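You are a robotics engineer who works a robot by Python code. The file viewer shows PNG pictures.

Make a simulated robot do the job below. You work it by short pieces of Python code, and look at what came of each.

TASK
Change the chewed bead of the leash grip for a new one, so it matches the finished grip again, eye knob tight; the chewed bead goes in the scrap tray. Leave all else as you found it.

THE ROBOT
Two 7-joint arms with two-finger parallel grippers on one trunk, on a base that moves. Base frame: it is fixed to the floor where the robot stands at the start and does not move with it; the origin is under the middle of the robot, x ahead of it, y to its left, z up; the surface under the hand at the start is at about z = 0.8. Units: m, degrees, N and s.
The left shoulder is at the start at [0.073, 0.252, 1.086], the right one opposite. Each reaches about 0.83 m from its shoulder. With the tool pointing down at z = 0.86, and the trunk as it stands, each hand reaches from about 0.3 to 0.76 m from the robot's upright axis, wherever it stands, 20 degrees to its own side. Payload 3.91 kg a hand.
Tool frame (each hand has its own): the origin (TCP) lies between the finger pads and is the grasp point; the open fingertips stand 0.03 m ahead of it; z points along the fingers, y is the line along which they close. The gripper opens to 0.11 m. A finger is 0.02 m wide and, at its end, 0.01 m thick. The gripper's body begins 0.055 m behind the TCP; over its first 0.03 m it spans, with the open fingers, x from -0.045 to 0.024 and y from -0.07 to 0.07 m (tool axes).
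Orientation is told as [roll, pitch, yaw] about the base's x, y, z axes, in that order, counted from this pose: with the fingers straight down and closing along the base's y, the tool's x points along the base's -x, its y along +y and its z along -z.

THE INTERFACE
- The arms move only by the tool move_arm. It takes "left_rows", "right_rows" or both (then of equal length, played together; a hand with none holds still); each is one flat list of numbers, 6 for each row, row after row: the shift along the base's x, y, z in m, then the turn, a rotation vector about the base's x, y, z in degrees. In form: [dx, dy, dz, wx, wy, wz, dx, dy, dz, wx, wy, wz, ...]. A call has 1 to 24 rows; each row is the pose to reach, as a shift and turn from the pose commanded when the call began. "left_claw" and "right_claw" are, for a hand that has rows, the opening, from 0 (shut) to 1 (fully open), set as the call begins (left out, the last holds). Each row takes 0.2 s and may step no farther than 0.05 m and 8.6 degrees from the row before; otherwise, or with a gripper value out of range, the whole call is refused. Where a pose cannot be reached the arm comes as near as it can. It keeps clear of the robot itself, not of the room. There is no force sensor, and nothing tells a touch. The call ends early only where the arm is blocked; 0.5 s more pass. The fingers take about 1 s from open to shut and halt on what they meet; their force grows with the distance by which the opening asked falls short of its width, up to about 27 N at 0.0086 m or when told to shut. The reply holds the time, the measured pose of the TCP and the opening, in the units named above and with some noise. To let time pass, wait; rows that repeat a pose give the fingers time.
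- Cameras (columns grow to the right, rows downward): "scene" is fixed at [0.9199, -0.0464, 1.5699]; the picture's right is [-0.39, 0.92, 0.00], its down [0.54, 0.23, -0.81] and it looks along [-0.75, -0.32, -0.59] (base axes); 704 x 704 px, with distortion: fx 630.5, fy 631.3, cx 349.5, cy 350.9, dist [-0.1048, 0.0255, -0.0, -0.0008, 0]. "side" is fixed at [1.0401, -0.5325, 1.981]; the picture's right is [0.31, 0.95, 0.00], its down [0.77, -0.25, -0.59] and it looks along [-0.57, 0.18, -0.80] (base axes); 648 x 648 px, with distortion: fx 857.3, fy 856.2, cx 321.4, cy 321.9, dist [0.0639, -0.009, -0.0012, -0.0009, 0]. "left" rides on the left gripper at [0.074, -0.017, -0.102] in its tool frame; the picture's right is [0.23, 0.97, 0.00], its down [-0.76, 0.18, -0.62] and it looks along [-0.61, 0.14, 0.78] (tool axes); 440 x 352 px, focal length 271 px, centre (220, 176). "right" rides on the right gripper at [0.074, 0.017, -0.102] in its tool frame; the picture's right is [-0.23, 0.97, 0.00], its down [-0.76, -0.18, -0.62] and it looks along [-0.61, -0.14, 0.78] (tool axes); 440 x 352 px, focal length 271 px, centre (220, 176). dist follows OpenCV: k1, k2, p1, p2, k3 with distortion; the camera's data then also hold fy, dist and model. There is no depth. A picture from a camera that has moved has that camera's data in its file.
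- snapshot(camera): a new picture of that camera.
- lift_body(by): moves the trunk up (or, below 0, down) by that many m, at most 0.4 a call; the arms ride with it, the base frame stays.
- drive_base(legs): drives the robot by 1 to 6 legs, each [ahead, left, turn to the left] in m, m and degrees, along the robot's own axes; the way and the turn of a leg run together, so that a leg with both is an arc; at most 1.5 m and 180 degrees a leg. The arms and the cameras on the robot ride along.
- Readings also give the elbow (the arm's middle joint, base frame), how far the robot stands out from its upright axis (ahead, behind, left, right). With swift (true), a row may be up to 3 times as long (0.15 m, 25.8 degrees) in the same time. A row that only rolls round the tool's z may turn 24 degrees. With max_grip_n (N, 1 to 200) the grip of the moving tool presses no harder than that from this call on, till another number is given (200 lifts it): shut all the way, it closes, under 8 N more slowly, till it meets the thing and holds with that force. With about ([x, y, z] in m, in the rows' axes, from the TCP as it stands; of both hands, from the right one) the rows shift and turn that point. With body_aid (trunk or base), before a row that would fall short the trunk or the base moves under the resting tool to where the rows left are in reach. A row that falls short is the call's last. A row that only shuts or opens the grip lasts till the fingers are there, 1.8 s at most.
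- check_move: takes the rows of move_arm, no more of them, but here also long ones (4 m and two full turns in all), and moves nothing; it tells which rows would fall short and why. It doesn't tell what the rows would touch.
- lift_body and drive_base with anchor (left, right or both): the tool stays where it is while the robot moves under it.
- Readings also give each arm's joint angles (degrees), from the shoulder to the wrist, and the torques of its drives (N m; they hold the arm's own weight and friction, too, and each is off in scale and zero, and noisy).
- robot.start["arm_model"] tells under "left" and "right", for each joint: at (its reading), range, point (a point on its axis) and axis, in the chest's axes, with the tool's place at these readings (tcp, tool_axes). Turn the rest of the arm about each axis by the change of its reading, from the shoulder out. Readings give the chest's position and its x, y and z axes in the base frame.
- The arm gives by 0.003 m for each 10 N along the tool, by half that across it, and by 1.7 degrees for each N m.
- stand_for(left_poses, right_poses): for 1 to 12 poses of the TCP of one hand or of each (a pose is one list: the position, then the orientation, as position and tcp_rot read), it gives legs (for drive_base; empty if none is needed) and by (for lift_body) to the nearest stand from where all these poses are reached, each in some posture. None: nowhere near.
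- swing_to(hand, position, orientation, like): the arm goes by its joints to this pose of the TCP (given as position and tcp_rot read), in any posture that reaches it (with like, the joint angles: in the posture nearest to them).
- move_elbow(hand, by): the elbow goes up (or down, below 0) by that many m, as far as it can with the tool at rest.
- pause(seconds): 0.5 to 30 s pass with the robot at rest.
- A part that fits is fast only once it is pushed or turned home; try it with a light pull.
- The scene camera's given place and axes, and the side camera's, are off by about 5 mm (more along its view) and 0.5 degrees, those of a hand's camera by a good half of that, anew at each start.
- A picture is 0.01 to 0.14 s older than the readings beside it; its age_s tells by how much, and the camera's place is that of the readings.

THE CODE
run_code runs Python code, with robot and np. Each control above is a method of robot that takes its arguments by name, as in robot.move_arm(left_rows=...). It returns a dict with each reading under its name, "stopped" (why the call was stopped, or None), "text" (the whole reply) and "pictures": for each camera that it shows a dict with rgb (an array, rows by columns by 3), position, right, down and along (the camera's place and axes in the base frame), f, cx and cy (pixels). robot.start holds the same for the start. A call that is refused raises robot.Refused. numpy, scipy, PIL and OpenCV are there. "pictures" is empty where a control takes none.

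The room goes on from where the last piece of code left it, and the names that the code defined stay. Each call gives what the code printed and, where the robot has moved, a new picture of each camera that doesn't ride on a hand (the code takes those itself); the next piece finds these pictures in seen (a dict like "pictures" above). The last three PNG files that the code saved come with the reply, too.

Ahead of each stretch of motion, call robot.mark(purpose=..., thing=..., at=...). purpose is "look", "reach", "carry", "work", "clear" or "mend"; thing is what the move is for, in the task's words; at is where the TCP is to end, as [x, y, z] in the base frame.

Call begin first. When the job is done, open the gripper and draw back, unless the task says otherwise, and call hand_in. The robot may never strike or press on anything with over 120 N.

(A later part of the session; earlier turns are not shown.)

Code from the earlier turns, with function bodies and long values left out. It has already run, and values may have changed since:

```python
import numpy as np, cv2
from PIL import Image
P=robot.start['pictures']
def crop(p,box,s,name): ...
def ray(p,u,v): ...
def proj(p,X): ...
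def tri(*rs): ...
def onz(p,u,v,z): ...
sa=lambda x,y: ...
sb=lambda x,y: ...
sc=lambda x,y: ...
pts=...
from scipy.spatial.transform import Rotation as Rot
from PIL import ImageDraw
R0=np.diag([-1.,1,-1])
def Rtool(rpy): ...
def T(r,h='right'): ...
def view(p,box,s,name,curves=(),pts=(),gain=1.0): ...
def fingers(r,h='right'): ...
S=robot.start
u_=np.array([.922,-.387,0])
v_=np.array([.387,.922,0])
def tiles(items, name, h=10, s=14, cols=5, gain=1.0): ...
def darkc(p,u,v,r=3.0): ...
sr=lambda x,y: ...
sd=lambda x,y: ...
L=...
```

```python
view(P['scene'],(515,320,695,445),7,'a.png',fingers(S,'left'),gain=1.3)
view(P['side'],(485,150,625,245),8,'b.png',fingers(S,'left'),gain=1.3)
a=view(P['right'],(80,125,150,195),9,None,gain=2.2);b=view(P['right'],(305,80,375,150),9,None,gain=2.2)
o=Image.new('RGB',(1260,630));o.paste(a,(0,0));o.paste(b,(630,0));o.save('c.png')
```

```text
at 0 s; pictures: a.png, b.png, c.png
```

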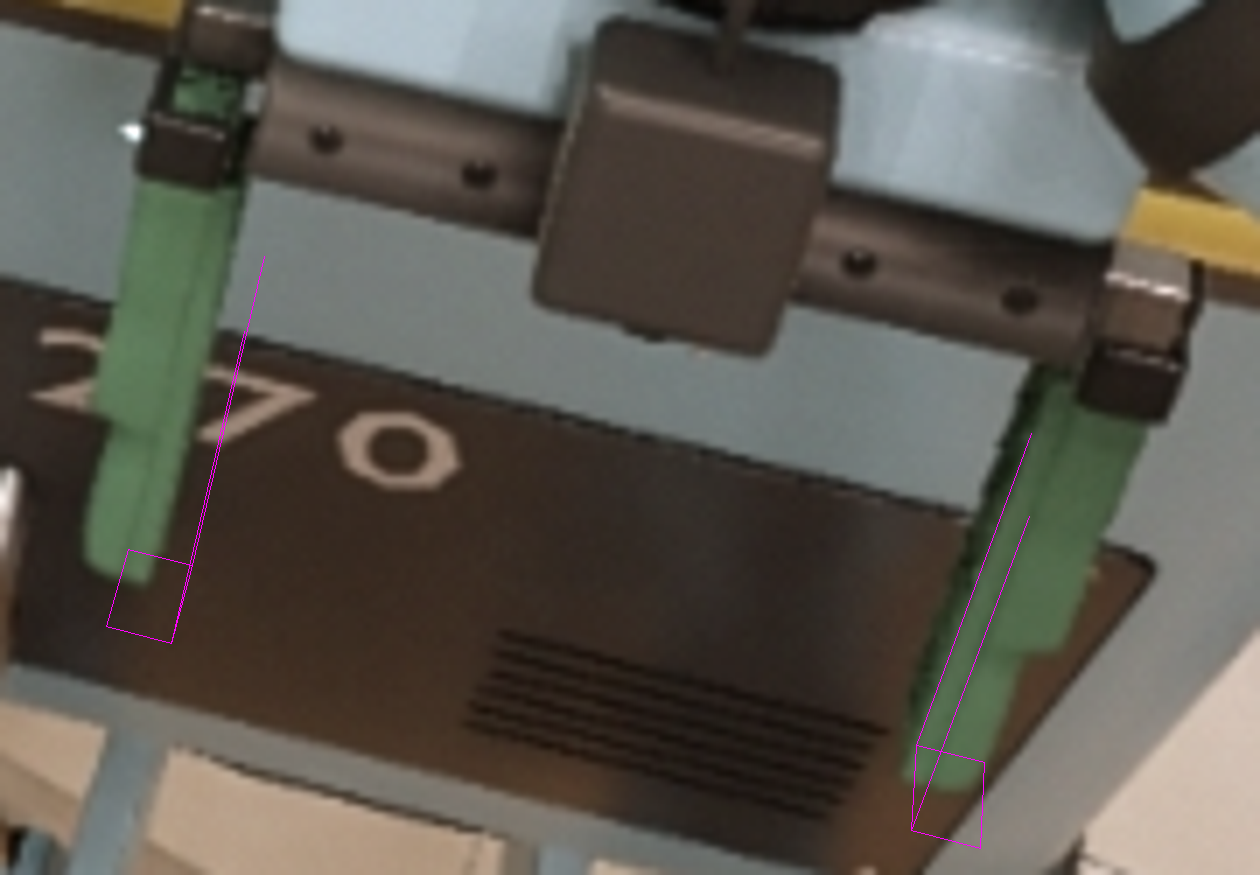

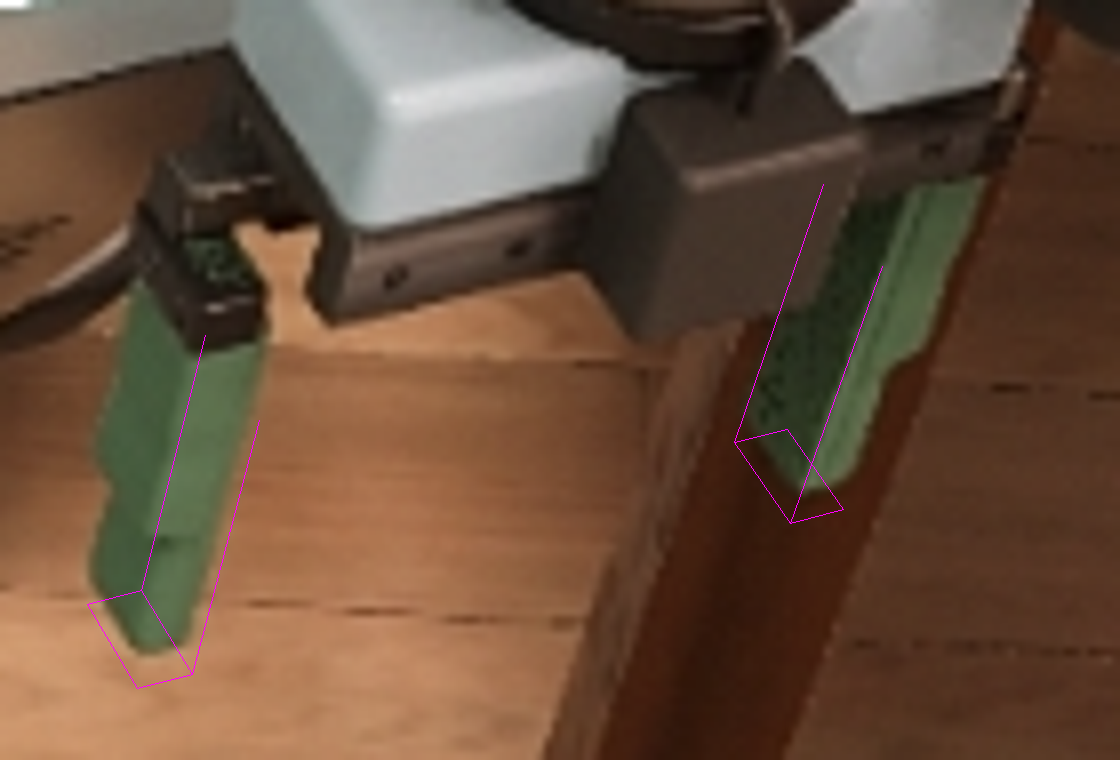

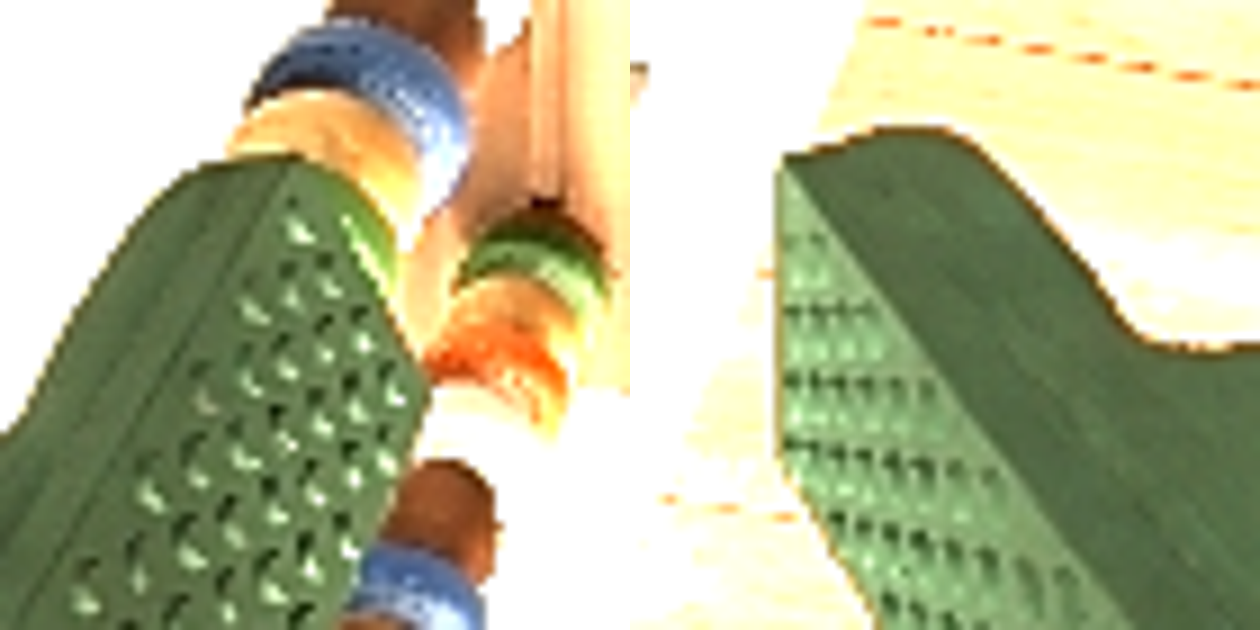

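```python
from scipy.optimize import least_squares
def adj(k,c,du,dv): L[k][c]=(L[k][c][0]+du/14,L[k][c][1]+dv/14)
adj('mat1','scene',0,-4);adj('mat2','scene',4,0);adj('mat3','scene',-10,-3);adj('mat4','scene',-26,-8);adj('tab','scene',6,-28);adj('blk2','scene',-8,0);adj('blk1','scene',-14,0);adj('blk2b','scene',-3,12);adj('blk3','scene',-3,-6)
adj('mat1','side',2,2);adj('mat2','side',-6,-2);adj('mat3','side',-4,0);adj('mat4','side',-8,8);adj('tab','side',2,-16);adj('blk2','side',-4,2);adj('blk3','side',-5,5);adj('blk1','side',-10,0);adj('blk4','side',0,-6)
adj('mat1','right',-2,2);adj('mat3','right',2,-3);adj('mat4','right',-2,2);adj('blk2','right',-10,0);adj('blk3','right',-6,0);adj('blk4','right',-4,0)
cp=lambda x0,y0,s:(lambda x,y:(x0+(x+.5)/s-.5,y0+(y+.5)/s-.5))
# observations
OW=[] # world points: (name,cam,reading,uv,sigma)
for k in L:
    for c in L[k]: OW.append((k,c,S,L[k][c],0.2 if k[0]=='h' else 0.45))
OT=[] # tool points: (kind,hand,cam,reading,uv,sigma)
a=cp(215,230,8);b=cp(180,180,8);c_=cp(515,320,7);d=cp(485,150,8)
for kind,h,cam,uv in [(('f',1,-1),'right','right',(112.9,141.9)),(('f',-1,-1),'right','right',(127.3,167.3)),(('f',1,1),'right','right',(321.1,96.9)),(('f',-1,1),'right','right',(321.0,130.3)),
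 (('f',-1,-1),'right','scene',a(247,657)),(('f',1,-1),'right','scene',a(305,603)),(('f',-1,1),'right','scene',a(857,806)),
 (('f',-1,-1),'right','side',b(266,775)),(('f',-1,1),'right','side',b(926,612)),
 (('f',-1,-1),'left','scene',c_(148,586)),(('f',-1,1),'left','scene',c_(903,778)),
 (('f',-1,-1),'left','side',d(187,645)),(('f',-1,1),'left','side',d(800,493)),(('f',1,1),'left','side',d(748,415)),
 (('s',-2),'right','scene',a(205,197)),(('s',1),'right','scene',a(616,287)),(('s',2),'right','scene',a(740,311)),
 (('s',-2),'right','side',b(288,429)),(('s',-1),'right','side',b(424,398)),(('s',1),'right','side',b(744,323)),(('s',2),'right','side',b(874,295)),
 (('s',-2),'left','scene',c_(326,139)),(('s',-1),'left','scene',c_(479,174)),(('s',1),'left','scene',c_(858,263)),(('s',2),'left','scene',c_(1019,299)),
 (('s',-2),'left','side',d(397,276)),(('s',-1),'left','side',d(518,246)),(('s',2),'left','side',d(933,150))]:
    OT.append((kind,h,cam,S,uv,0.5 if kind[0]=='f' else 0.3))
# nominal hand camera in tool frame
p0,R_=T(S)
pr=P['right']
print(R_.T@(pr['position']-p0),R_.T@pr['right'],R_.T@pr['down'],R_.T@pr['along'])
def corr(p,e):
    q=dict(p);M=np.stack([p['right'],p['down'],p['along']],1)
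    U,_,Vt=np.linalg.svd(M);M=U@Vt
    q['position']=np.array(p['position'])+M@e[:3]
    M=M@Rot.from_rotvec(e[3:]).as_matrix()
    q['right'],q['down'],q['along']=M.T
    return q
CAL={c:np.zeros(6) for c in('scene','side','right')}
def pic_of(r,c): return r['pictures'][c] if c=='right' else P[c]
def toolpt(kind,r,h,g):
    p,R=T(r,h)
    if kind[0]=='f': l=[kind[1]*g[0],kind[2]*(r[h+'_gripper_width']/2+g[1]),g[2]]
    else: l=[g[3],np.sign(kind[1])*g[3+abs(kind[1])],g[6]]
    return p+R@np.array(l)
G0=np.array([.01,0,.03,-.024,.027,.05,-.065]);GS=np.array([.0005,.0007,.0007,.003,.01,.01,.01])
def bundle(verbose=True):
    global CAL,WP,G
    names=sorted({o[0] for o in OW})
    X0=[tri(*[ray(corr(pic_of(o[2],o[1]),CAL[o[1]]),*o[3]) for o in OW if o[0]==n])[0] for n in names]
    x0=np.r_[CAL['scene'],CAL['side'],CAL['right'],G0,np.ravel(X0)]
    def res(x):
        e=dict(scene=x[:6],side=x[6:12],right=x[12:18]);g=x[18:25];X=dict(zip(names,x[25:].reshape(-1,3)))
        cache={}
        def cam(r,c):
            k=(id(r) if c=='right' else 0,c)
            if k not in cache: cache[k]=corr(pic_of(r,c),e[c])
            return cache[k]
        r=[]
        for n,c,rd,uv,s in OW: r+=list((proj(cam(rd,c),X[n])[0]-uv)/s)
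        for kind,h,c,rd,uv,s in OT: r+=list((proj(cam(rd,c),toolpt(kind,rd,h,g))[0]-uv)/s)
        sg=np.array([.004,.004,.008,.007,.007,.007])
        r+=list(e['scene']/sg)+list(e['side']/sg)+list(e['right']/sg/.55)+list((g-G0)/GS)
        m=[X['mat%d'%i][2] for i in(1,2,3,4)];r+=list((m-np.mean(m))/.0003)
        m=[X['blk%d'%i][2] for i in(1,2,3,4)];r+=list((m-np.mean(m))/.0003)
        r+=[(X['hpink'][2]-X['hwood'][2])/.0003]
        return np.array(r)
    s=least_squares(res,x0,loss='soft_l1',f_scale=2,x_scale=0.001)
    x=s.x;CAL=dict(scene=x[:6],side=x[6:12],right=x[12:18]);G=x[18:25];WP=dict(zip(names,x[25:].reshape(-1,3)))
    if verbose:
        for c in CAL: print(c,CAL[c][:3]*1000,np.degrees(CAL[c][3:]))
        print('G',G);print('rms',np.sqrt(np.mean(s.fun**2)),'max',np.abs(s.fun).max())
        for n in names: print(n,WP[n])
    return s
s=bundle()
print(np.round(s.fun[2*len(OW):2*len(OW)+2*len(OT)].reshape(-1,2),1).tolist())
C=lambda p,c: corr(p,CAL[c])
for k,(a,b) in pts.items():
    print(k,*tri(ray(C(P['scene'],'scene'),*a),ray(C(P['side'],'side'),*b)))
```

```text
[ 0.0728  0.0177 -0.1025] [-0.2259  0.9742  0.0001] [-0.7636 -0.177  -0.621 ] [-0.6049 -0.1403  0.7838]
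scene [2.7626 6.5483 6.6278] [-0.2498  0.1843 -0.2208]
side [ 1.5817 -1.7434  7.7478] [-0.2785  0.0118 -0.0493]
right [ 1.1637 -1.4429  2.6259] [-0.0091  0.1751  0.0822]
G [ 0.0094  0.0011  0.0297 -0.023   0.0251  0.0458 -0.0644]
rms 0.479970405980579 max 1.7128861727769618
blk1 [ 0.4668 -0.5965  0.8603]
blk2 [ 0.4893 -0.5413  0.8603]
blk2b [ 0.4892 -0.5413  0.8012]
blk3 [ 0.3519 -0.484   0.8602]
blk3b [ 0.3524 -0.484   0.8021]
blk4 [ 0.3295 -0.5385  0.8603]
hgreen [ 0.467  -0.4137  0.8294]
hpink [ 0.418  -0.4021  0.8242]
hwood [ 0.4536 -0.3522  0.8242]
hyellow [ 0.5371 -0.42    0.8143]
mat1 [ 0.3595 -0.4271  0.8034]
mat2 [ 0.4249 -0.271   0.8034]
mat3 [ 0.6365 -0.3594  0.8033]
mat4 [ 0.5709 -0.5155  0.8034]
tab [ 0.3556 -0.2039  0.7999]
[[0.0, -1.0], [0.5, 1.3], [-0.3, 0.5], [-0.1, -0.8], [0.1, 0.0], [-0.3, -0.1], [-0.7, 0.4], [0.2, -0.5], [-0.2, 0.8], [-1.1, -0.5], [0.2, 0.0], [-0.2, 0.0], [-0.1, -0.6], [-0.2, -0.3], [0.2, 0.2], [0.1, -1.0], [0.4, 0.2], [1.0, -0.2], [-0.1, -0.1], [-0.2, 0.5], [-0.3, -0.3], [-0.0, 0.5], [-0.1, 0.4], [0.4, -0.4], [-0.2, 0.1], [-0.4, 0.7], [0.3, 0.7], [0.6, -1.7]]
ringA [ 0.4501 -0.5569  1.036 ] [0.0005810781061025674, 0.0005810781061025906]
ringB [ 0.3674 -0.5221  1.0384] [0.00032781242395369287, 0.00032781242395367574]
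orangeA [ 0.4506 -0.5578  1.0029] [0.0001769874986360182, 0.00017698749863586638]
blueA [ 0.4513 -0.558   0.9592] [0.0004089433234946248, 0.0004089433234945087]
whiteA [ 0.4517 -0.5578  0.9185] [0.0005257848659792179, 0.0005257848659790262]
greenlowA [ 0.4515 -0.5577  0.87  ] [0.0005057606477132076, 0.0005057606477132699]
whiteB [ 0.3683 -0.5229  0.92  ] [0.0005946283890572802, 0.0005946283890572473]
greenlowB [ 0.3684 -0.5233  0.8698] [0.0009549357819785974, 0.000954935781978646]
blk1 [ 0.4666 -0.5953  0.8602] [0.0004926121572266179, 0.0004926121572266807]
blk2 [ 0.4888 -0.5407  0.8595] [0.00047409874663959016, 0.0004740987466395961]
blk3 [ 0.351  -0.4839  0.8588] [0.00014729284037517067, 0.00014729284037540437]
blk2b [ 0.4891 -0.5412  0.8023] [0.0004979278170694232, 0.0004979278170693653]
wood [ 0.454  -0.3519  0.8146] [0.0004004418382059754, 0.00040044183820593074]
pink [ 0.4182 -0.402   0.815 ] [5.743187470014063e-05, 5.7431874700047154e-05]
yellow [ 0.5373 -0.4197  0.812 ] [0.00020628295639652552, 0.00020628295639658775]
mat1 [ 0.3607 -0.4268  0.8029] [0.0008009602922405118, 0.0008009602922404428]
mat2 [ 0.4267 -0.2708  0.8059] [0.0001940498602158907, 0.00019404986021605156]
mat3 [ 0.6362 -0.3588  0.8024] [0.00022940401788616637, 0.00022940401788620077]
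mat4 [ 0.5695 -0.5144  0.801 ] [0.00015893595806052303, 0.0001589359580607094]
tab [ 0.3575 -0.2034  0.7986] [0.0008610837260354301, 0.0008610837260353779]
at 0 s; pictures: none, as the robot has not moved
```

```python
def circ(c,r,n=40): 
    t=np.linspace(0,2*np.pi,n);return np.array(c)+r*np.stack([np.cos(t),np.sin(t),0*t],1)
def vring(c,r,az,n=40):
    t=np.linspace(0,2*np.pi,n);a=np.radians(az);return np.array(c)+r*(np.outer(np.cos(t),[np.cos(a),np.sin(a),0])+np.outer(np.sin(t),[0,0,1]))
def side_by(ims,name):
    o=Image.new('RGB',(sum(i.width+4 for i in ims),max(i.height for i in ims)));x=0
    for i in ims:o.paste(i,(x,0));x+=i.width+4
    o.save(name)
def around(p,X,hw,hh,s,curves=(),pts=(),gain=1.0):
    u,v=proj(p,X)[0];u=int(round(u));v=int(round(v))
    return view(p,(u-hw,v-hh,u+hw,v+hh),s,None,curves,pts,gain)
A=np.array([.4508,-.5576]);B=np.array([.3679,-.5226])
cur=[]
for X,dz in((A,0),(B,0)):
    cur+=[vring([*X,1.037],.0115,-8),circ([*X,1.009],.0115),circ([*X,1.021],.0115),circ([*X,1.003],.015),circ([*X,.992],.015),circ([*X,.959],.015)]
for X,n in((A,'a.png'),(B,'b.png')):
    side_by([around(C(P[c],c),[*X,1.005],20,38,15,cur) for c in('scene','side')],n)
side_by([around(C(P[c],c),[*A,1.005],20,38,15) for c in('scene','side')],'c.png')
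```

```text
at 0 s; pictures: a.png, b.png, c.png
```

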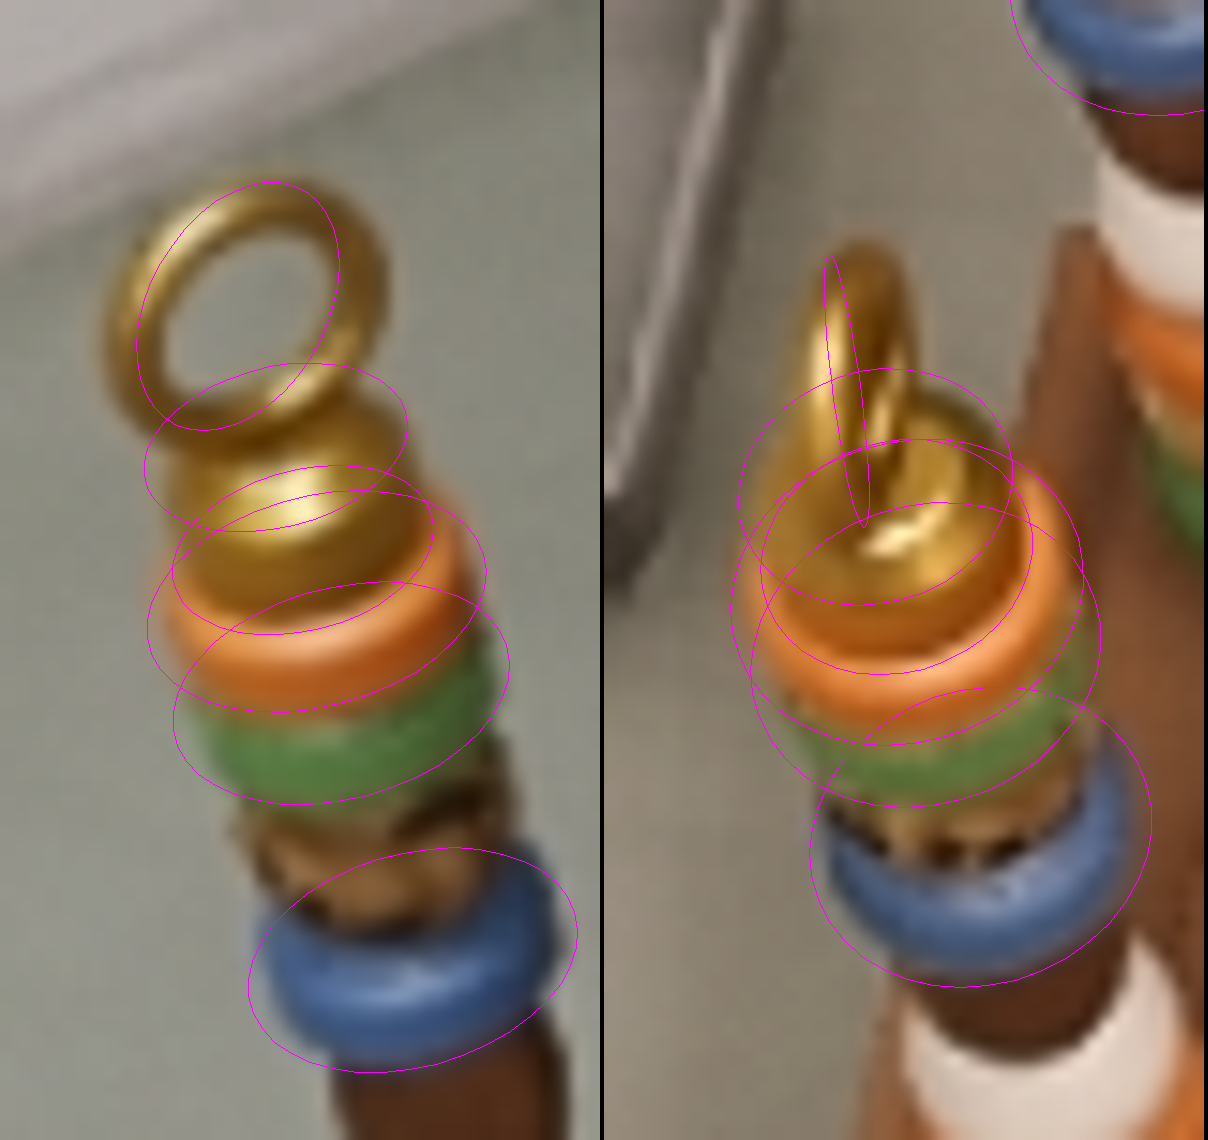

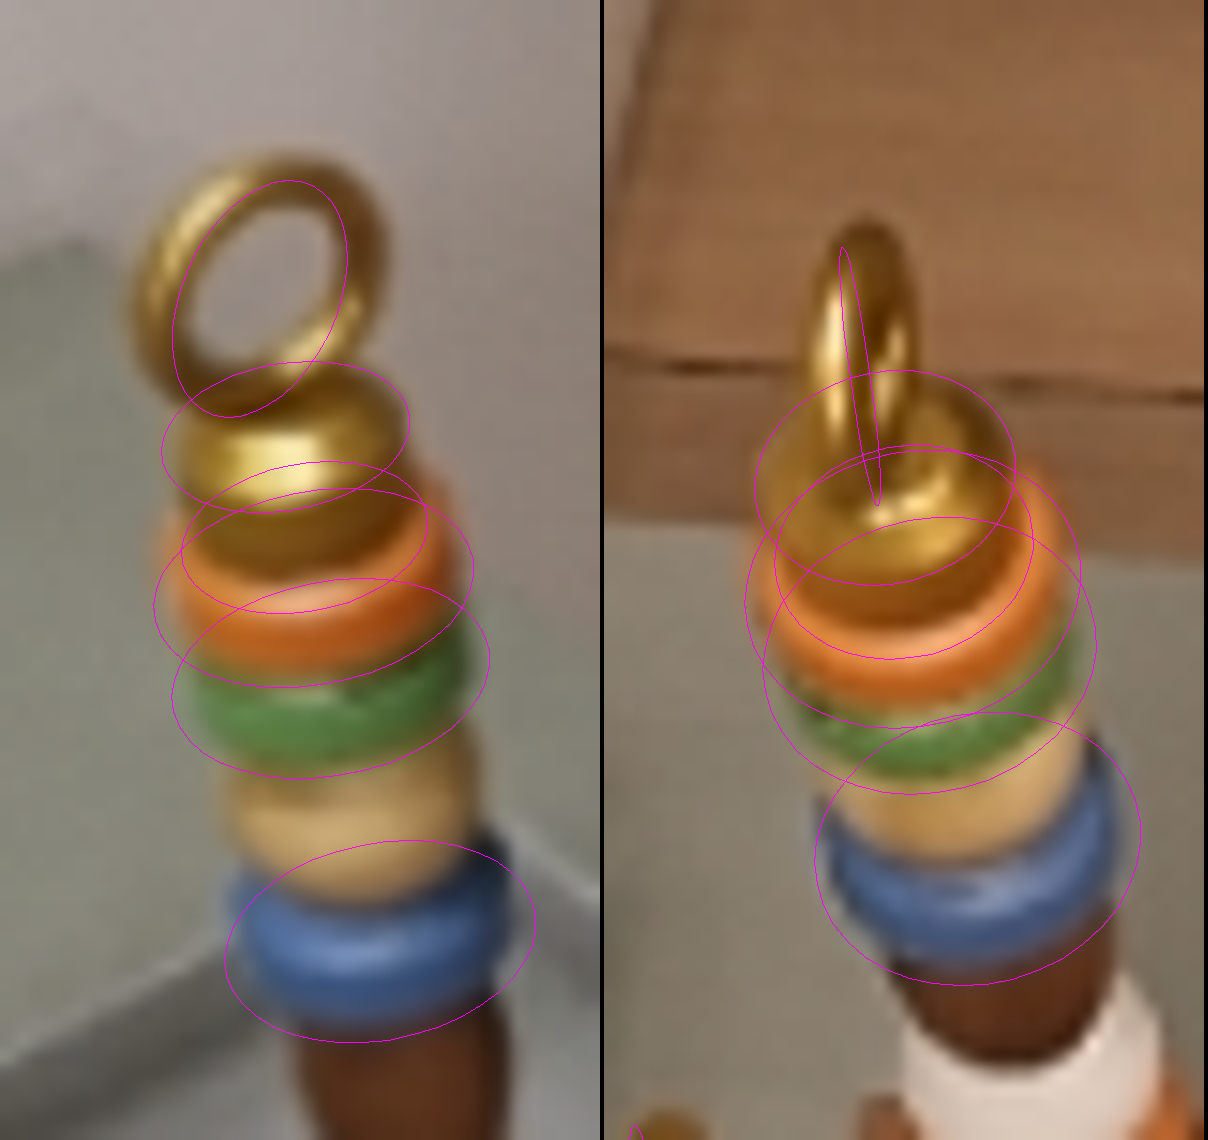

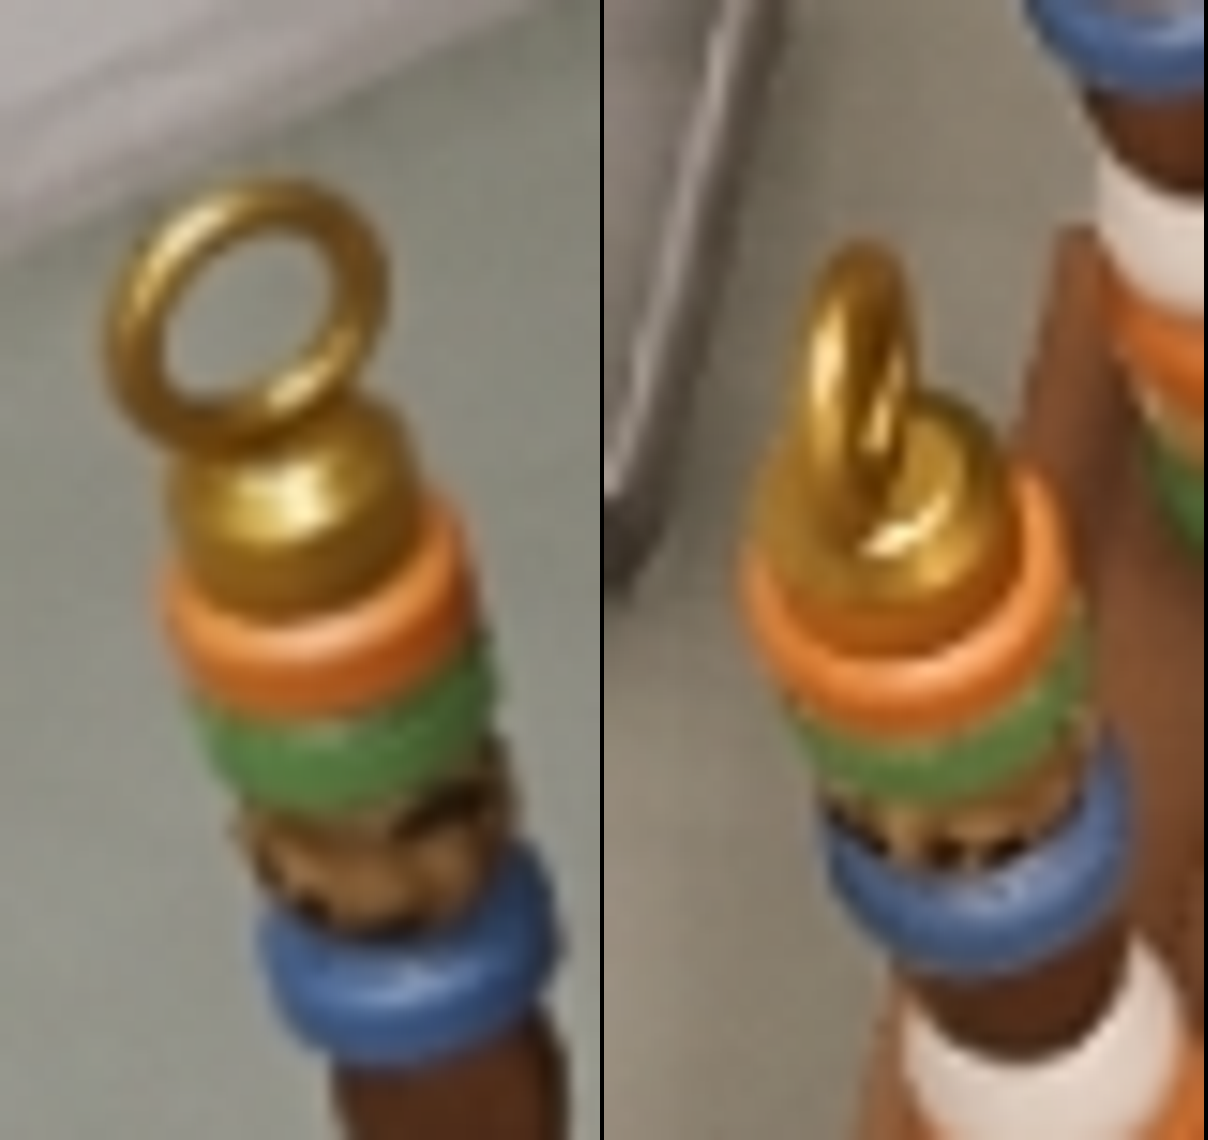

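```python
AM=S['arm_model']['right']
def fk(q,r):
    Rm=np.eye(3);t=np.zeros(3);pts_=[]
    for i in range(7):
        ax=np.array(AM['axis'][i]);ax/=np.linalg.norm(ax);pt=np.array(AM['point'][i])
        pts_.append(Rm@pt+t)
        Ri=Rot.from_rotvec(ax*np.radians(q[i]-AM['at'][i])).as_matrix()
        t=Rm@(pt-Ri@pt)+t;Rm=Rm@Ri
    Cc=np.array(r['chest axes']).T;c0=np.array(r['chest position'])
    return c0+Cc@(Rm@np.array(AM['tcp'])+t),Cc@Rm@np.array(AM['tool_axes']).T,[c0+Cc@x for x in pts_]
print(fk(S['right_joint angles'],S)[:2])
def ik(p,yaw,q0,r):
    Rt=Rtool([0,0,yaw]);lo,hi=np.array(AM['range']).T;lo=lo.copy();hi=hi.copy();lo[6]=-500;hi[6]=500
    w=np.array([1,1,1,1,1,1,.01])
    def f(q):
        a,b,_=fk(q,r);return np.r_[(a-p)*1000,Rot.from_matrix(b@Rt.T).as_rotvec()*300,(q-q0)*.01*w]
    s=least_squares(f,np.clip(q0,lo+.1,hi-.1),bounds=(lo,hi));return s.x,np.abs(s.fun[:6]).max(),fk(s.x,r)[2][3]
q0=np.array(S['right_joint angles'])
for p,y in [([*A,1.1],-22.5),([*A,1.055],-22.5),([*A,1.0],-22.5),([.454,-.352,.84],-22.5),([.52,-.47,.84],-22.5),([.28,-.61,.85],-22.5)]:
    q,e,el=ik(np.array(p),y,q0,S);print(p,y,np.round(q),round(e,2),el)
n=24
tg=np.array([*A,1.10])-np.array(S['right_position'])
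rows=[x for i in range(1,n+1) for x in (*(tg*i/n),0,0,-202.5*i/n)]
print(robot.check_move(right_rows=rows)['text'])
```

```text
(array([ 0.3079, -0.3915,  1.1378]), array([[-1.    , -0.0006, -0.0005],
       [-0.0005,  1.    , -0.0012],
       [ 0.0005, -0.0013, -1.    ]]))
[np.float64(0.4508), np.float64(-0.5576), 1.1] -22.5 [  15.  119.   19.   81.  -62.   96. -156.] 0.0 [ 0.1461 -0.5366  1.2448]
[np.float64(0.4508), np.float64(-0.5576), 1.055] -22.5 [  14.  116.   17.   85.  -65.   91. -154.] 0.0 [ 0.1429 -0.5478  1.2245]
[np.float64(0.4508), np.float64(-0.5576), 1.0] -22.5 [  12.  112.   15.   89.  -69.   86. -152.] 0.0 [ 0.1423 -0.5576  1.2015]
[0.454, -0.352, 0.84] -22.5 [ -19.  127.   27.  114.  -79.   55. -113.] 0.0 [ 0.251  -0.5104  1.2003]
[0.52, -0.47, 0.84] -22.5 [ -24.  126.   24.   88.  -65.   58. -142.] 0.0 [ 0.256  -0.5136  1.184 ]
[0.28, -0.61, 0.85] -22.5 [  -5.   57.   54.  110. -112.  110. -165.] 0.0 [-0.0063 -0.544   0.9451]
every row is in reach
at 0 s; pictures: scene, side
```

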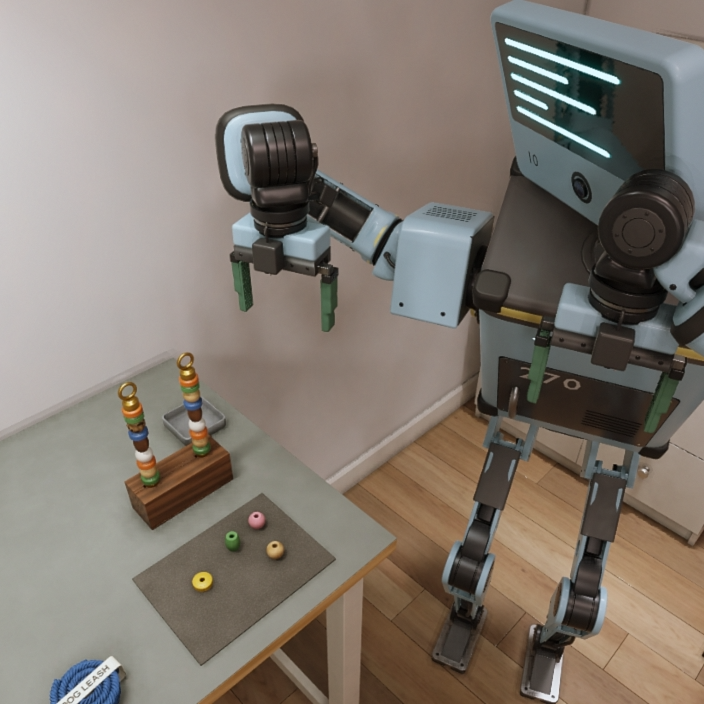

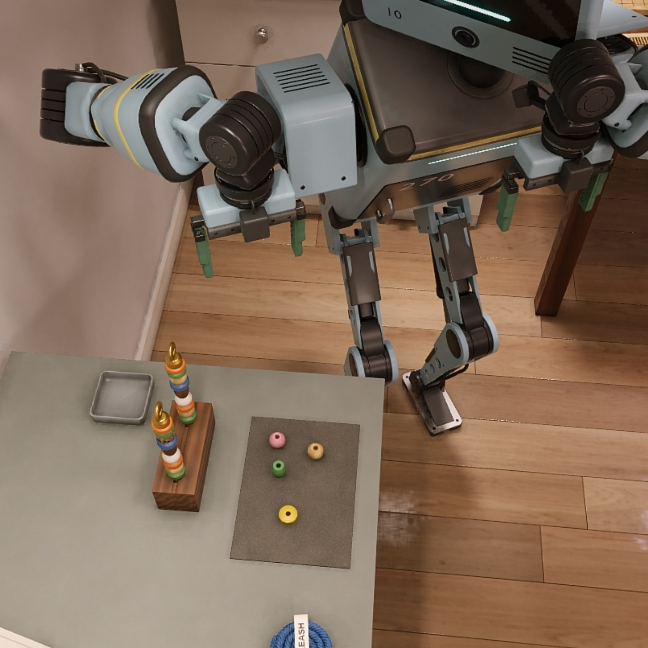

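```python
CMD=dict(p=np.array(S['right_position'],float),yaw=0.0)
LOG=[]
def mk(path):
    rows=[]
    for p,y in path: rows+=[*(np.array(p)-CMD['p']),0,0,y-CMD['yaw']]
    return [float(x) for x in rows]
def show(r):
    print('t',r['t'],'pos',r['right_position'],'cmd',CMD['p'],'rot',r['right_tcp_rot'],CMD['yaw'],'w',r['right_gripper_width'],'stopped',r['stopped'])
    print('   q',r['right_joint angles'],'tau',r['right_joint torques'],'el',r['right_elbow'],'chest',r['chest position'])
def run(path,claw=None,**kw):
    if claw is not None: kw['right_claw']=float(claw)
    r=robot.move_arm(right_rows=mk(path),**kw)
    CMD['p']=np.array(path[-1][0],float);CMD['yaw']=float(path[-1][1]);LOG.append(r);show(r)
    if r['stopped']: print(r['text']);raise RuntimeError('stopped')
    return r
def line(p,yaw=None,n=1,p0=None,y0=None):
    p0=CMD['p'] if p0 is None else np.array(p0,float);y0=CMD['yaw'] if y0 is None else y0
    yaw=y0 if yaw is None else yaw
    return [(p0+(np.array(p)-p0)*i/n,y0+(yaw-y0)*i/n) for i in range(1,n+1)]
def bez(ctrl,yaw,n,p0=None,y0=None,ease=True):
    from math import comb
    p0=CMD['p'] if p0 is None else np.array(p0,float);y0=CMD['yaw'] if y0 is None else y0
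    c=np.array([p0]+[np.array(x,float) for x in ctrl]);m=len(c)-1;out=[]
    for i in range(1,n+1):
        t=i/n;s=(t*t*(3-2*t)*.6+.4*t) if ease else t
        out.append((sum(comb(m,k)*s**k*(1-s)**(m-k)*c[k] for k in range(m+1)),y0+(yaw-y0)*t))
    return out
robot.mark(purpose='reach',thing='eye knob of the chewed grip',at=[*A,1.055])
r=run(bez([[*A,1.14],[*A,1.09]],-202.5,24),claw=0.38)
print(r['pictures'].keys())
r1=robot.snapshot(camera='right');print(r1.keys())
view(C(r1['pictures']['right'],'right'),(0,0,440,352),3,'a.png',fingers(r1)+[vring([*A,1.0355],.0115,-22.5),circ([*A,1.009],.011),circ([*A,1.003],.0135),circ([*A,.992],.0135),circ([*A,.959],.0135)])
```

```text
t 5.3 pos [0.4502, -0.5583, 1.0903] cmd [ 0.4508 -0.5576  1.09  ] rot [-0.1, -0.1, 157.1] -202.5 w 0.0419 stopped None
   q [18.7, 133.6, -2.9, 81.7, -44.7, 81.8, 14.8] tau [9.62, 14.35, 5.32, -4.68, -0.15, -0.23, 0.01] el [0.1508, -0.4942, 1.3037] chest [0.0557, 0.0004, 1.0964]
dict_keys([])
dict_keys(['stopped', 'text', 'taken', 'pictures'])
Traceback (most recent call last):
  File "code9", line 33, in <module>
    view(C(r1['pictures']['right'],'right'),(0,0,440,352),3,'a.png',fingers(r1)+[vring([*A,1.0355],.0115,-22.5),circ([*A,1.009],.011),circ([*A,1.003],.0135),circ([*A,.992],.0135),circ([*A,.959],.0135)])
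                                                                    ~~~~~~~^^^^
  File "code3", line 19, in fingers
    p,R=T(r,h);w=r[h+'_gripper_width']/2
        ~^^^^^
  File "code3", line 6, in T
    def T(r,h='right'): return np.array(r[h+'_position']),Rtool(r[h+'_tcp_rot'])
                                        ~^^^^^^^^^^^^^^^
KeyError: 'right_position'
at 5 s; pictures: scene, side
```

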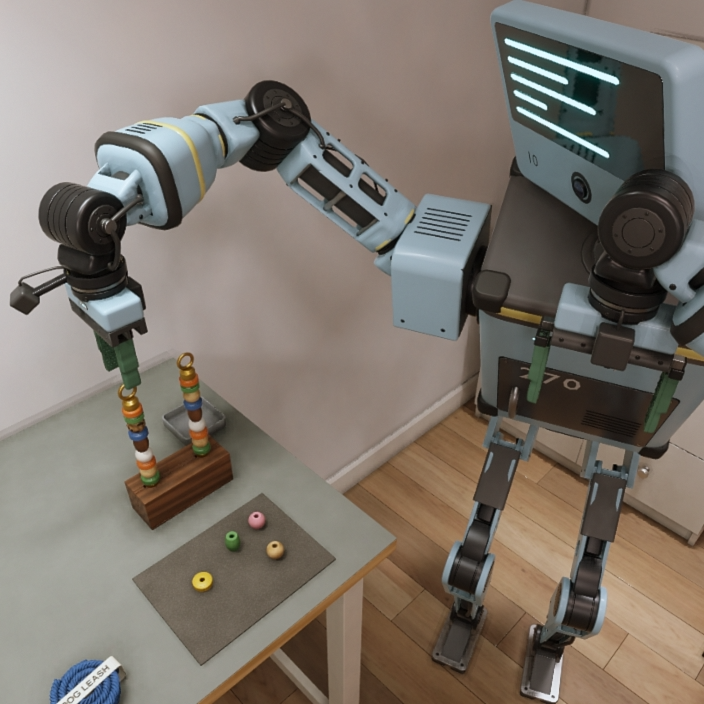

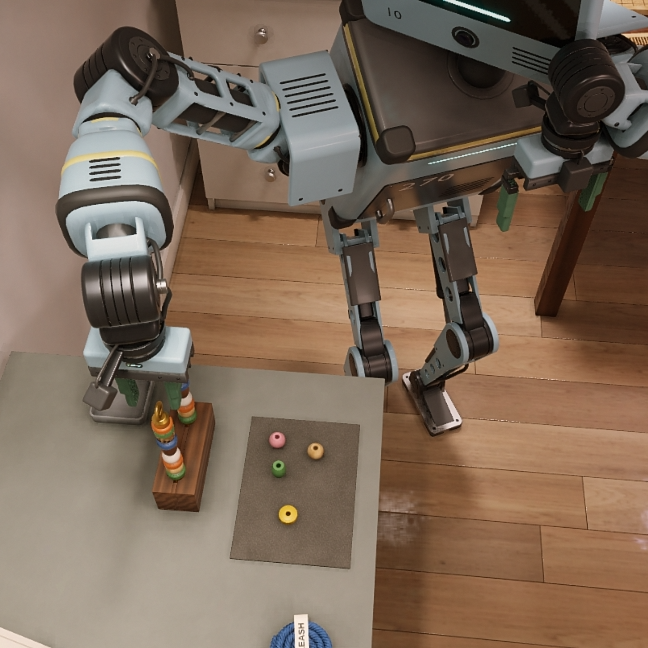

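```python
def snap(cam='right',n=4):
    ps=[robot.snapshot(camera=cam)['pictures'][cam] for _ in range(n)]
    p=dict(ps[0]);p['rgb']=np.mean([np.asarray(x['rgb'],float) for x in ps],0)
    for k in('position','right','down','along'): p[k]=np.mean([x[k] for x in ps],0)
    p['sd']=np.std([x['position'] for x in ps],0)
    return p
def state(cams=('right','scene','side')):
    r=dict(LOG[-1]);r['pictures']={c:snap(c) for c in cams};return r
s1=state();p=s1['pictures']['right']
print(r1['text'],p['sd'])
p0,R_=T(s1);print(R_.T@(p['position']-p0),R_.T@p['right'],R_.T@p['down'],R_.T@p['along'])
def fingers(r,h='right'):
    p,R=T(r,h);w=r[h+'_gripper_width']/2+G[1];a=G[0];z=G[2]
    return [p+np.array([[-a,s*w,-.03],[-a,s*w,z],[a,s*w,z],[a,s*w,-.03]])@R.T for s in(-1,1)]
mod=[vring([*A,1.0355],.0115,-22.5),circ([*A,1.009],.011),circ([*A,1.003],.0135),circ([*A,.992],.0135),circ([*A,.959],.0135)]
view(C(p,'right'),(0,0,440,352),3,'a.png',fingers(s1),pts=[np.array(list(WP.values()))])
around(C(p,'right'),[*A,1.03],70,70,8,mod+fingers(s1)).save('b.png')
side_by([around(C(s1['pictures'][c],c),[*A,1.05],34,45,9,mod+fingers(s1)) for c in('scene','side')],'c.png')
```

```text
taken [0. 0. 0.]
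[ 0.0738  0.0151 -0.1035] [-0.2268  0.974   0.0014] [-0.7608 -0.1762 -0.6245] [-0.6079 -0.1426  0.781 ]
at 5 s; pictures: a.png, b.png, c.png
```

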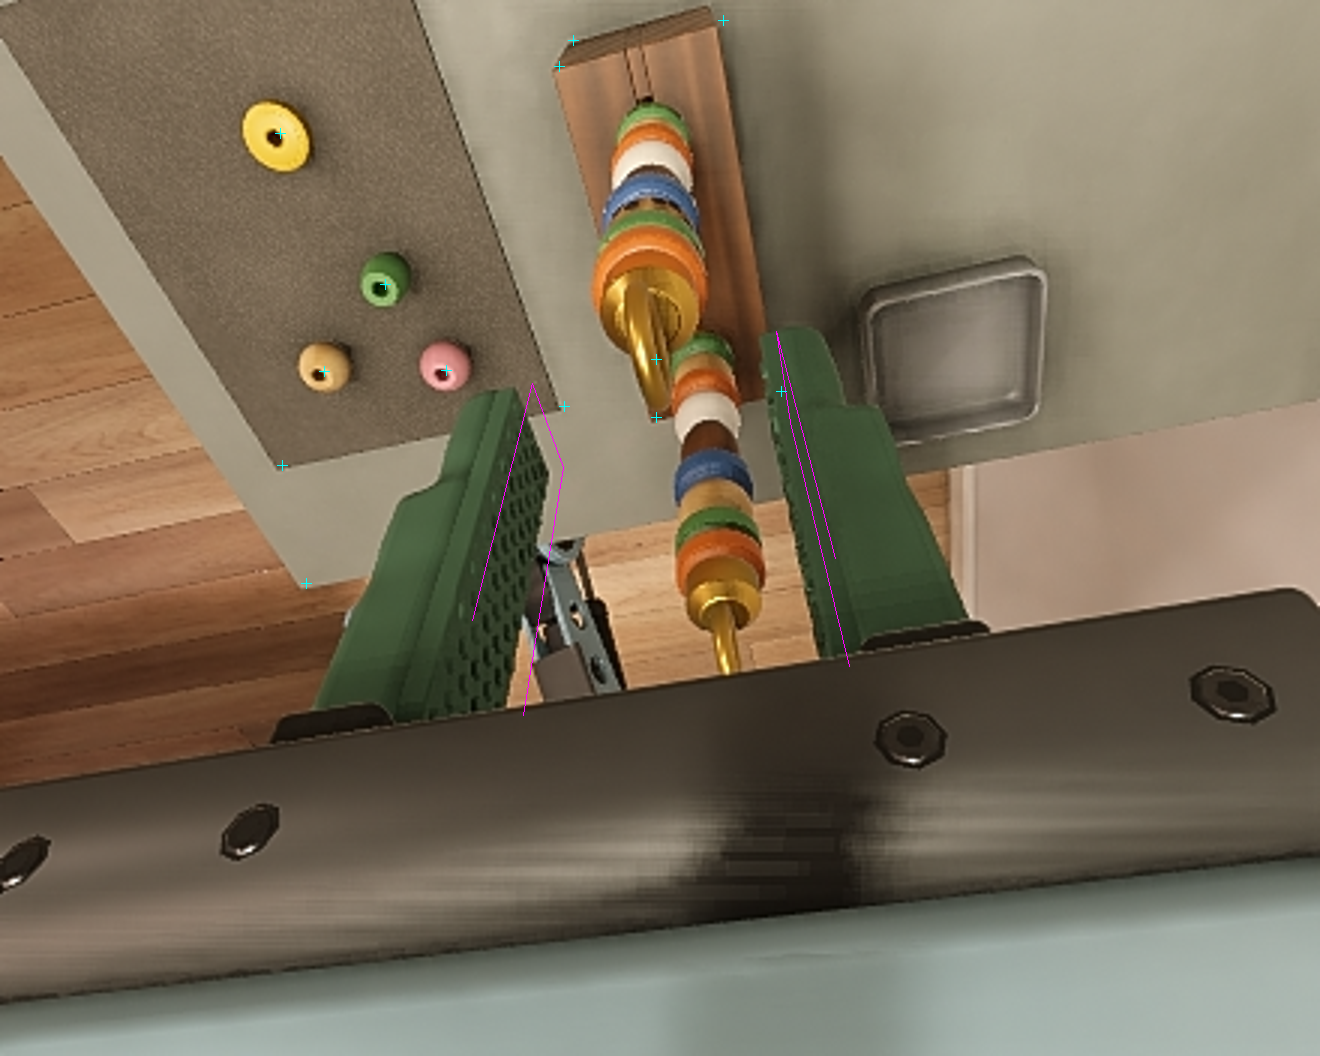

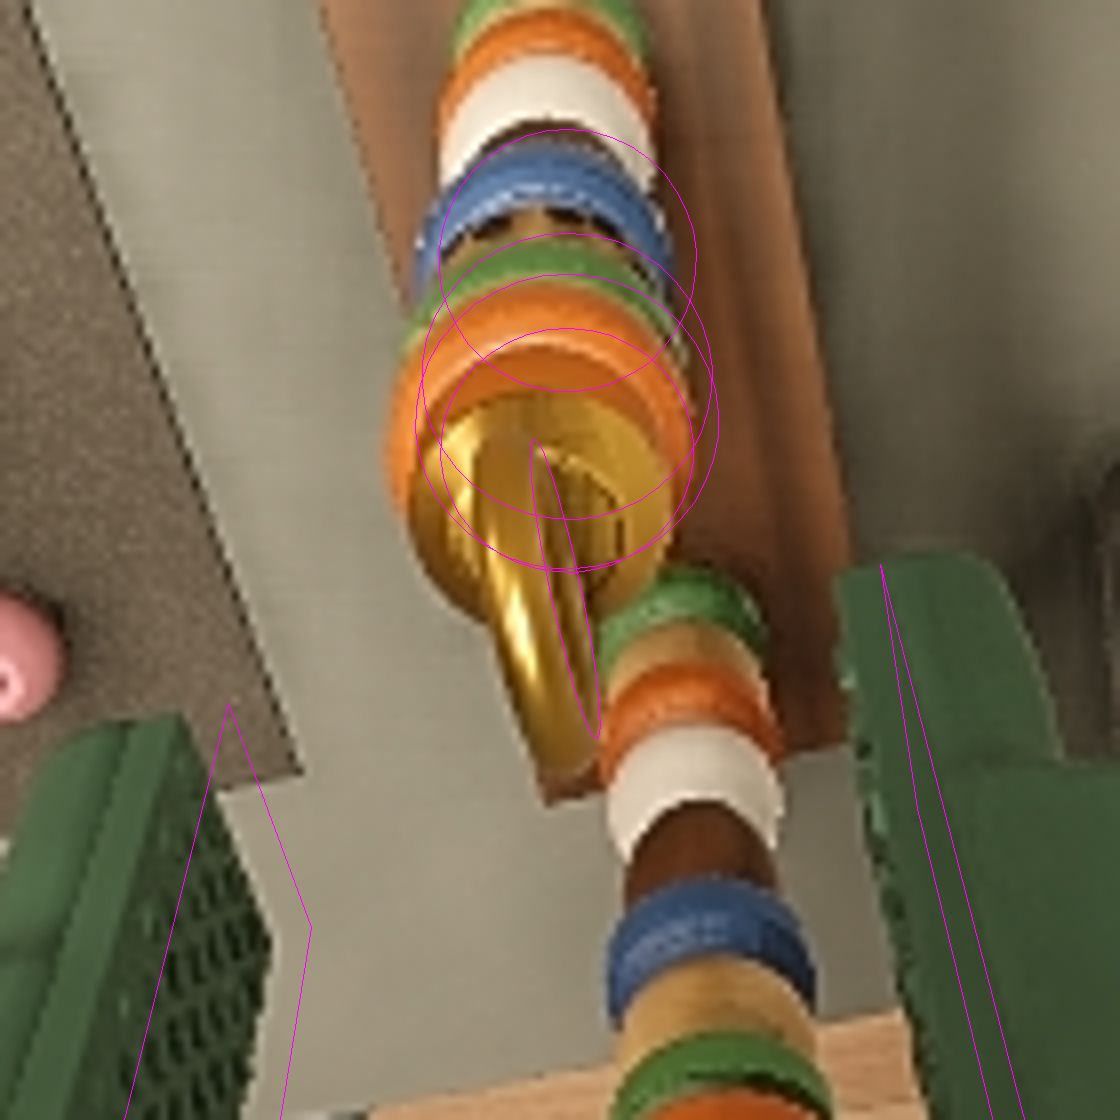

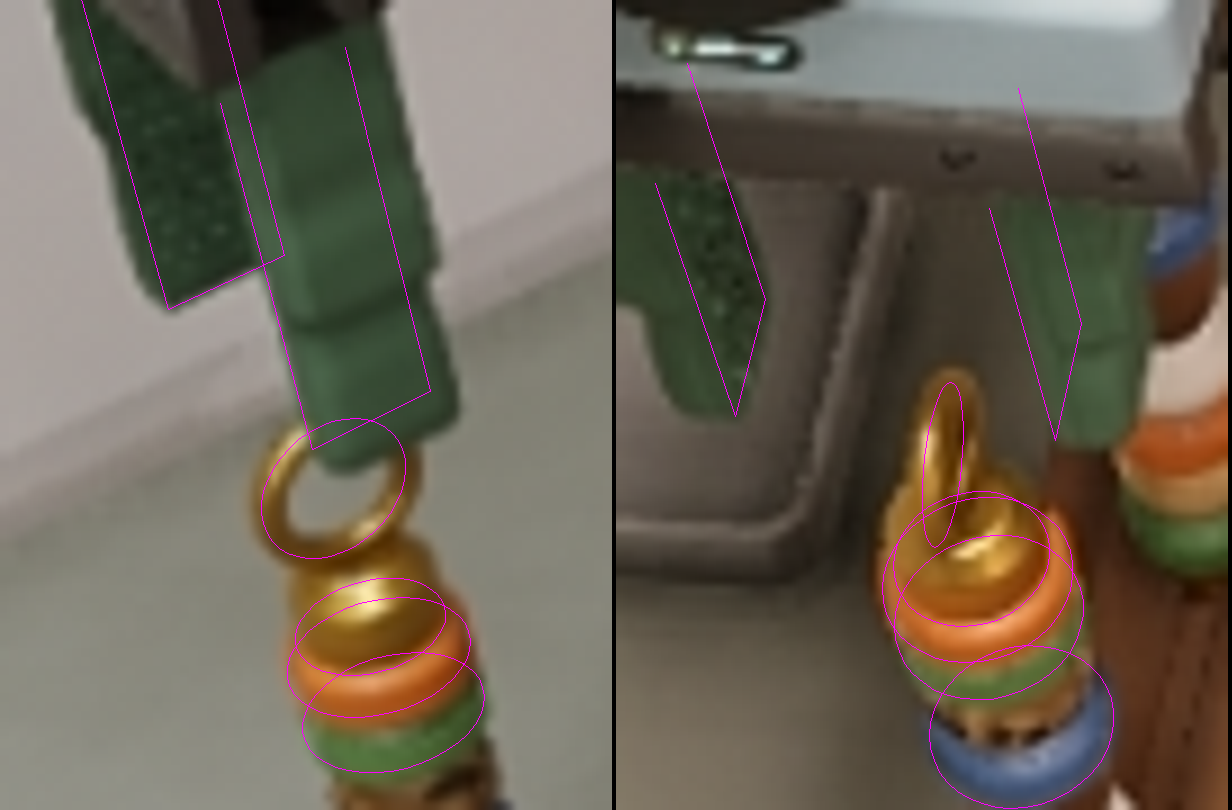

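```python
print(LOG[-1]['text'])
pl=robot.snapshot(camera='left')['pictures']['left']
for k in('position','right','down','along'): print(k,P['left'][k],pl[k])
print({k:v for k,v in p.items() if k!='rgb'})
a,b,_=fk(LOG[-1]['right_joint angles'],LOG[-1]);print(a,Rot.from_matrix(b@R0.T).as_euler('xyz',degrees=True))
ps=[robot.snapshot(camera='right')['pictures']['right'] for _ in range(3)]
print([ (x['position'],x['age_s']) for x in ps],np.abs(ps[0]['rgb'].astype(float)-ps[1]['rgb']).mean())
```

```text
t: 5.3
left_position: [0.3656, -0.0013, 1.1555]
left_tcp_rot: [0.0, 0.0, 0.1]
left_gripper_width: 0.1103
left_joint angles: [139.1, 8.0, -62.8, 97.9, -65.6, 115.2, -80.2]
left_joint torques: [15.91, -0.8, 5.72, -3.47, -0.14, -0.11, -0.02]
left_elbow: [0.3865, 0.2732, 1.2046]
right_position: [0.4502, -0.5583, 1.0903]
right_tcp_rot: [-0.1, -0.1, 157.1]
right_gripper_width: 0.0419
right_joint angles: [18.7, 133.6, -2.9, 81.7, -44.7, 81.8, 14.8]
right_joint torques: [9.62, 14.35, 5.32, -4.68, -0.15, -0.23, 0.01]
right_elbow: [0.1508, -0.4942, 1.3037]
right joints allow a turn about the tool's z of: [170.0, -200.0]
trunk travel left (down, up): [-0.35, 0.164]
robot x, y, heading: [-0.0, -0.0007, 0.1]
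stands out: [0.538, 0.306, 0.336, 0.626]
chest position: [0.0557, 0.0004, 1.0964]
chest axes: [[0.8593, -0.0001, -0.5114], [0.0, 1.0, -0.0001], [0.5114, 0.0001, 0.8593]]
position [ 0.2927 -0.0174  1.2569] [ 0.2928 -0.0173  1.2569]
right [-0.2263  0.974   0.0001] [-0.2264  0.974   0.    ]
down [0.7614 0.1768 0.6238] [0.7615 0.177  0.6237]
along [ 0.6075  0.1412 -0.7817] [ 0.6074  0.1412 -0.7817]
{'position': array([ 0.5124, -0.6012,  1.1936]), 'right': array([-0.5879, -0.809 , -0.0027]), 'down': array([-0.6317,  0.4569,  0.6261]), 'along': array([-0.5052,  0.3697, -0.7797]), 'f': 271.2, 'cx': 220.0, 'cy': 176.0, 'age_s': 0.02, 'sd': array([0., 0., 0.])}
[ 0.4506 -0.5574  1.09  ] [ -0.0236  -0.1235 157.115 ]
[(array([ 0.5124, -0.6012,  1.1936]), 0.02), (array([ 0.5124, -0.6012,  1.1936]), 0.02), (array([ 0.5124, -0.6012,  1.1936]), 0.02)] 1.8531400654269972
at 5 s; pictures: none, as the robot has not moved
```

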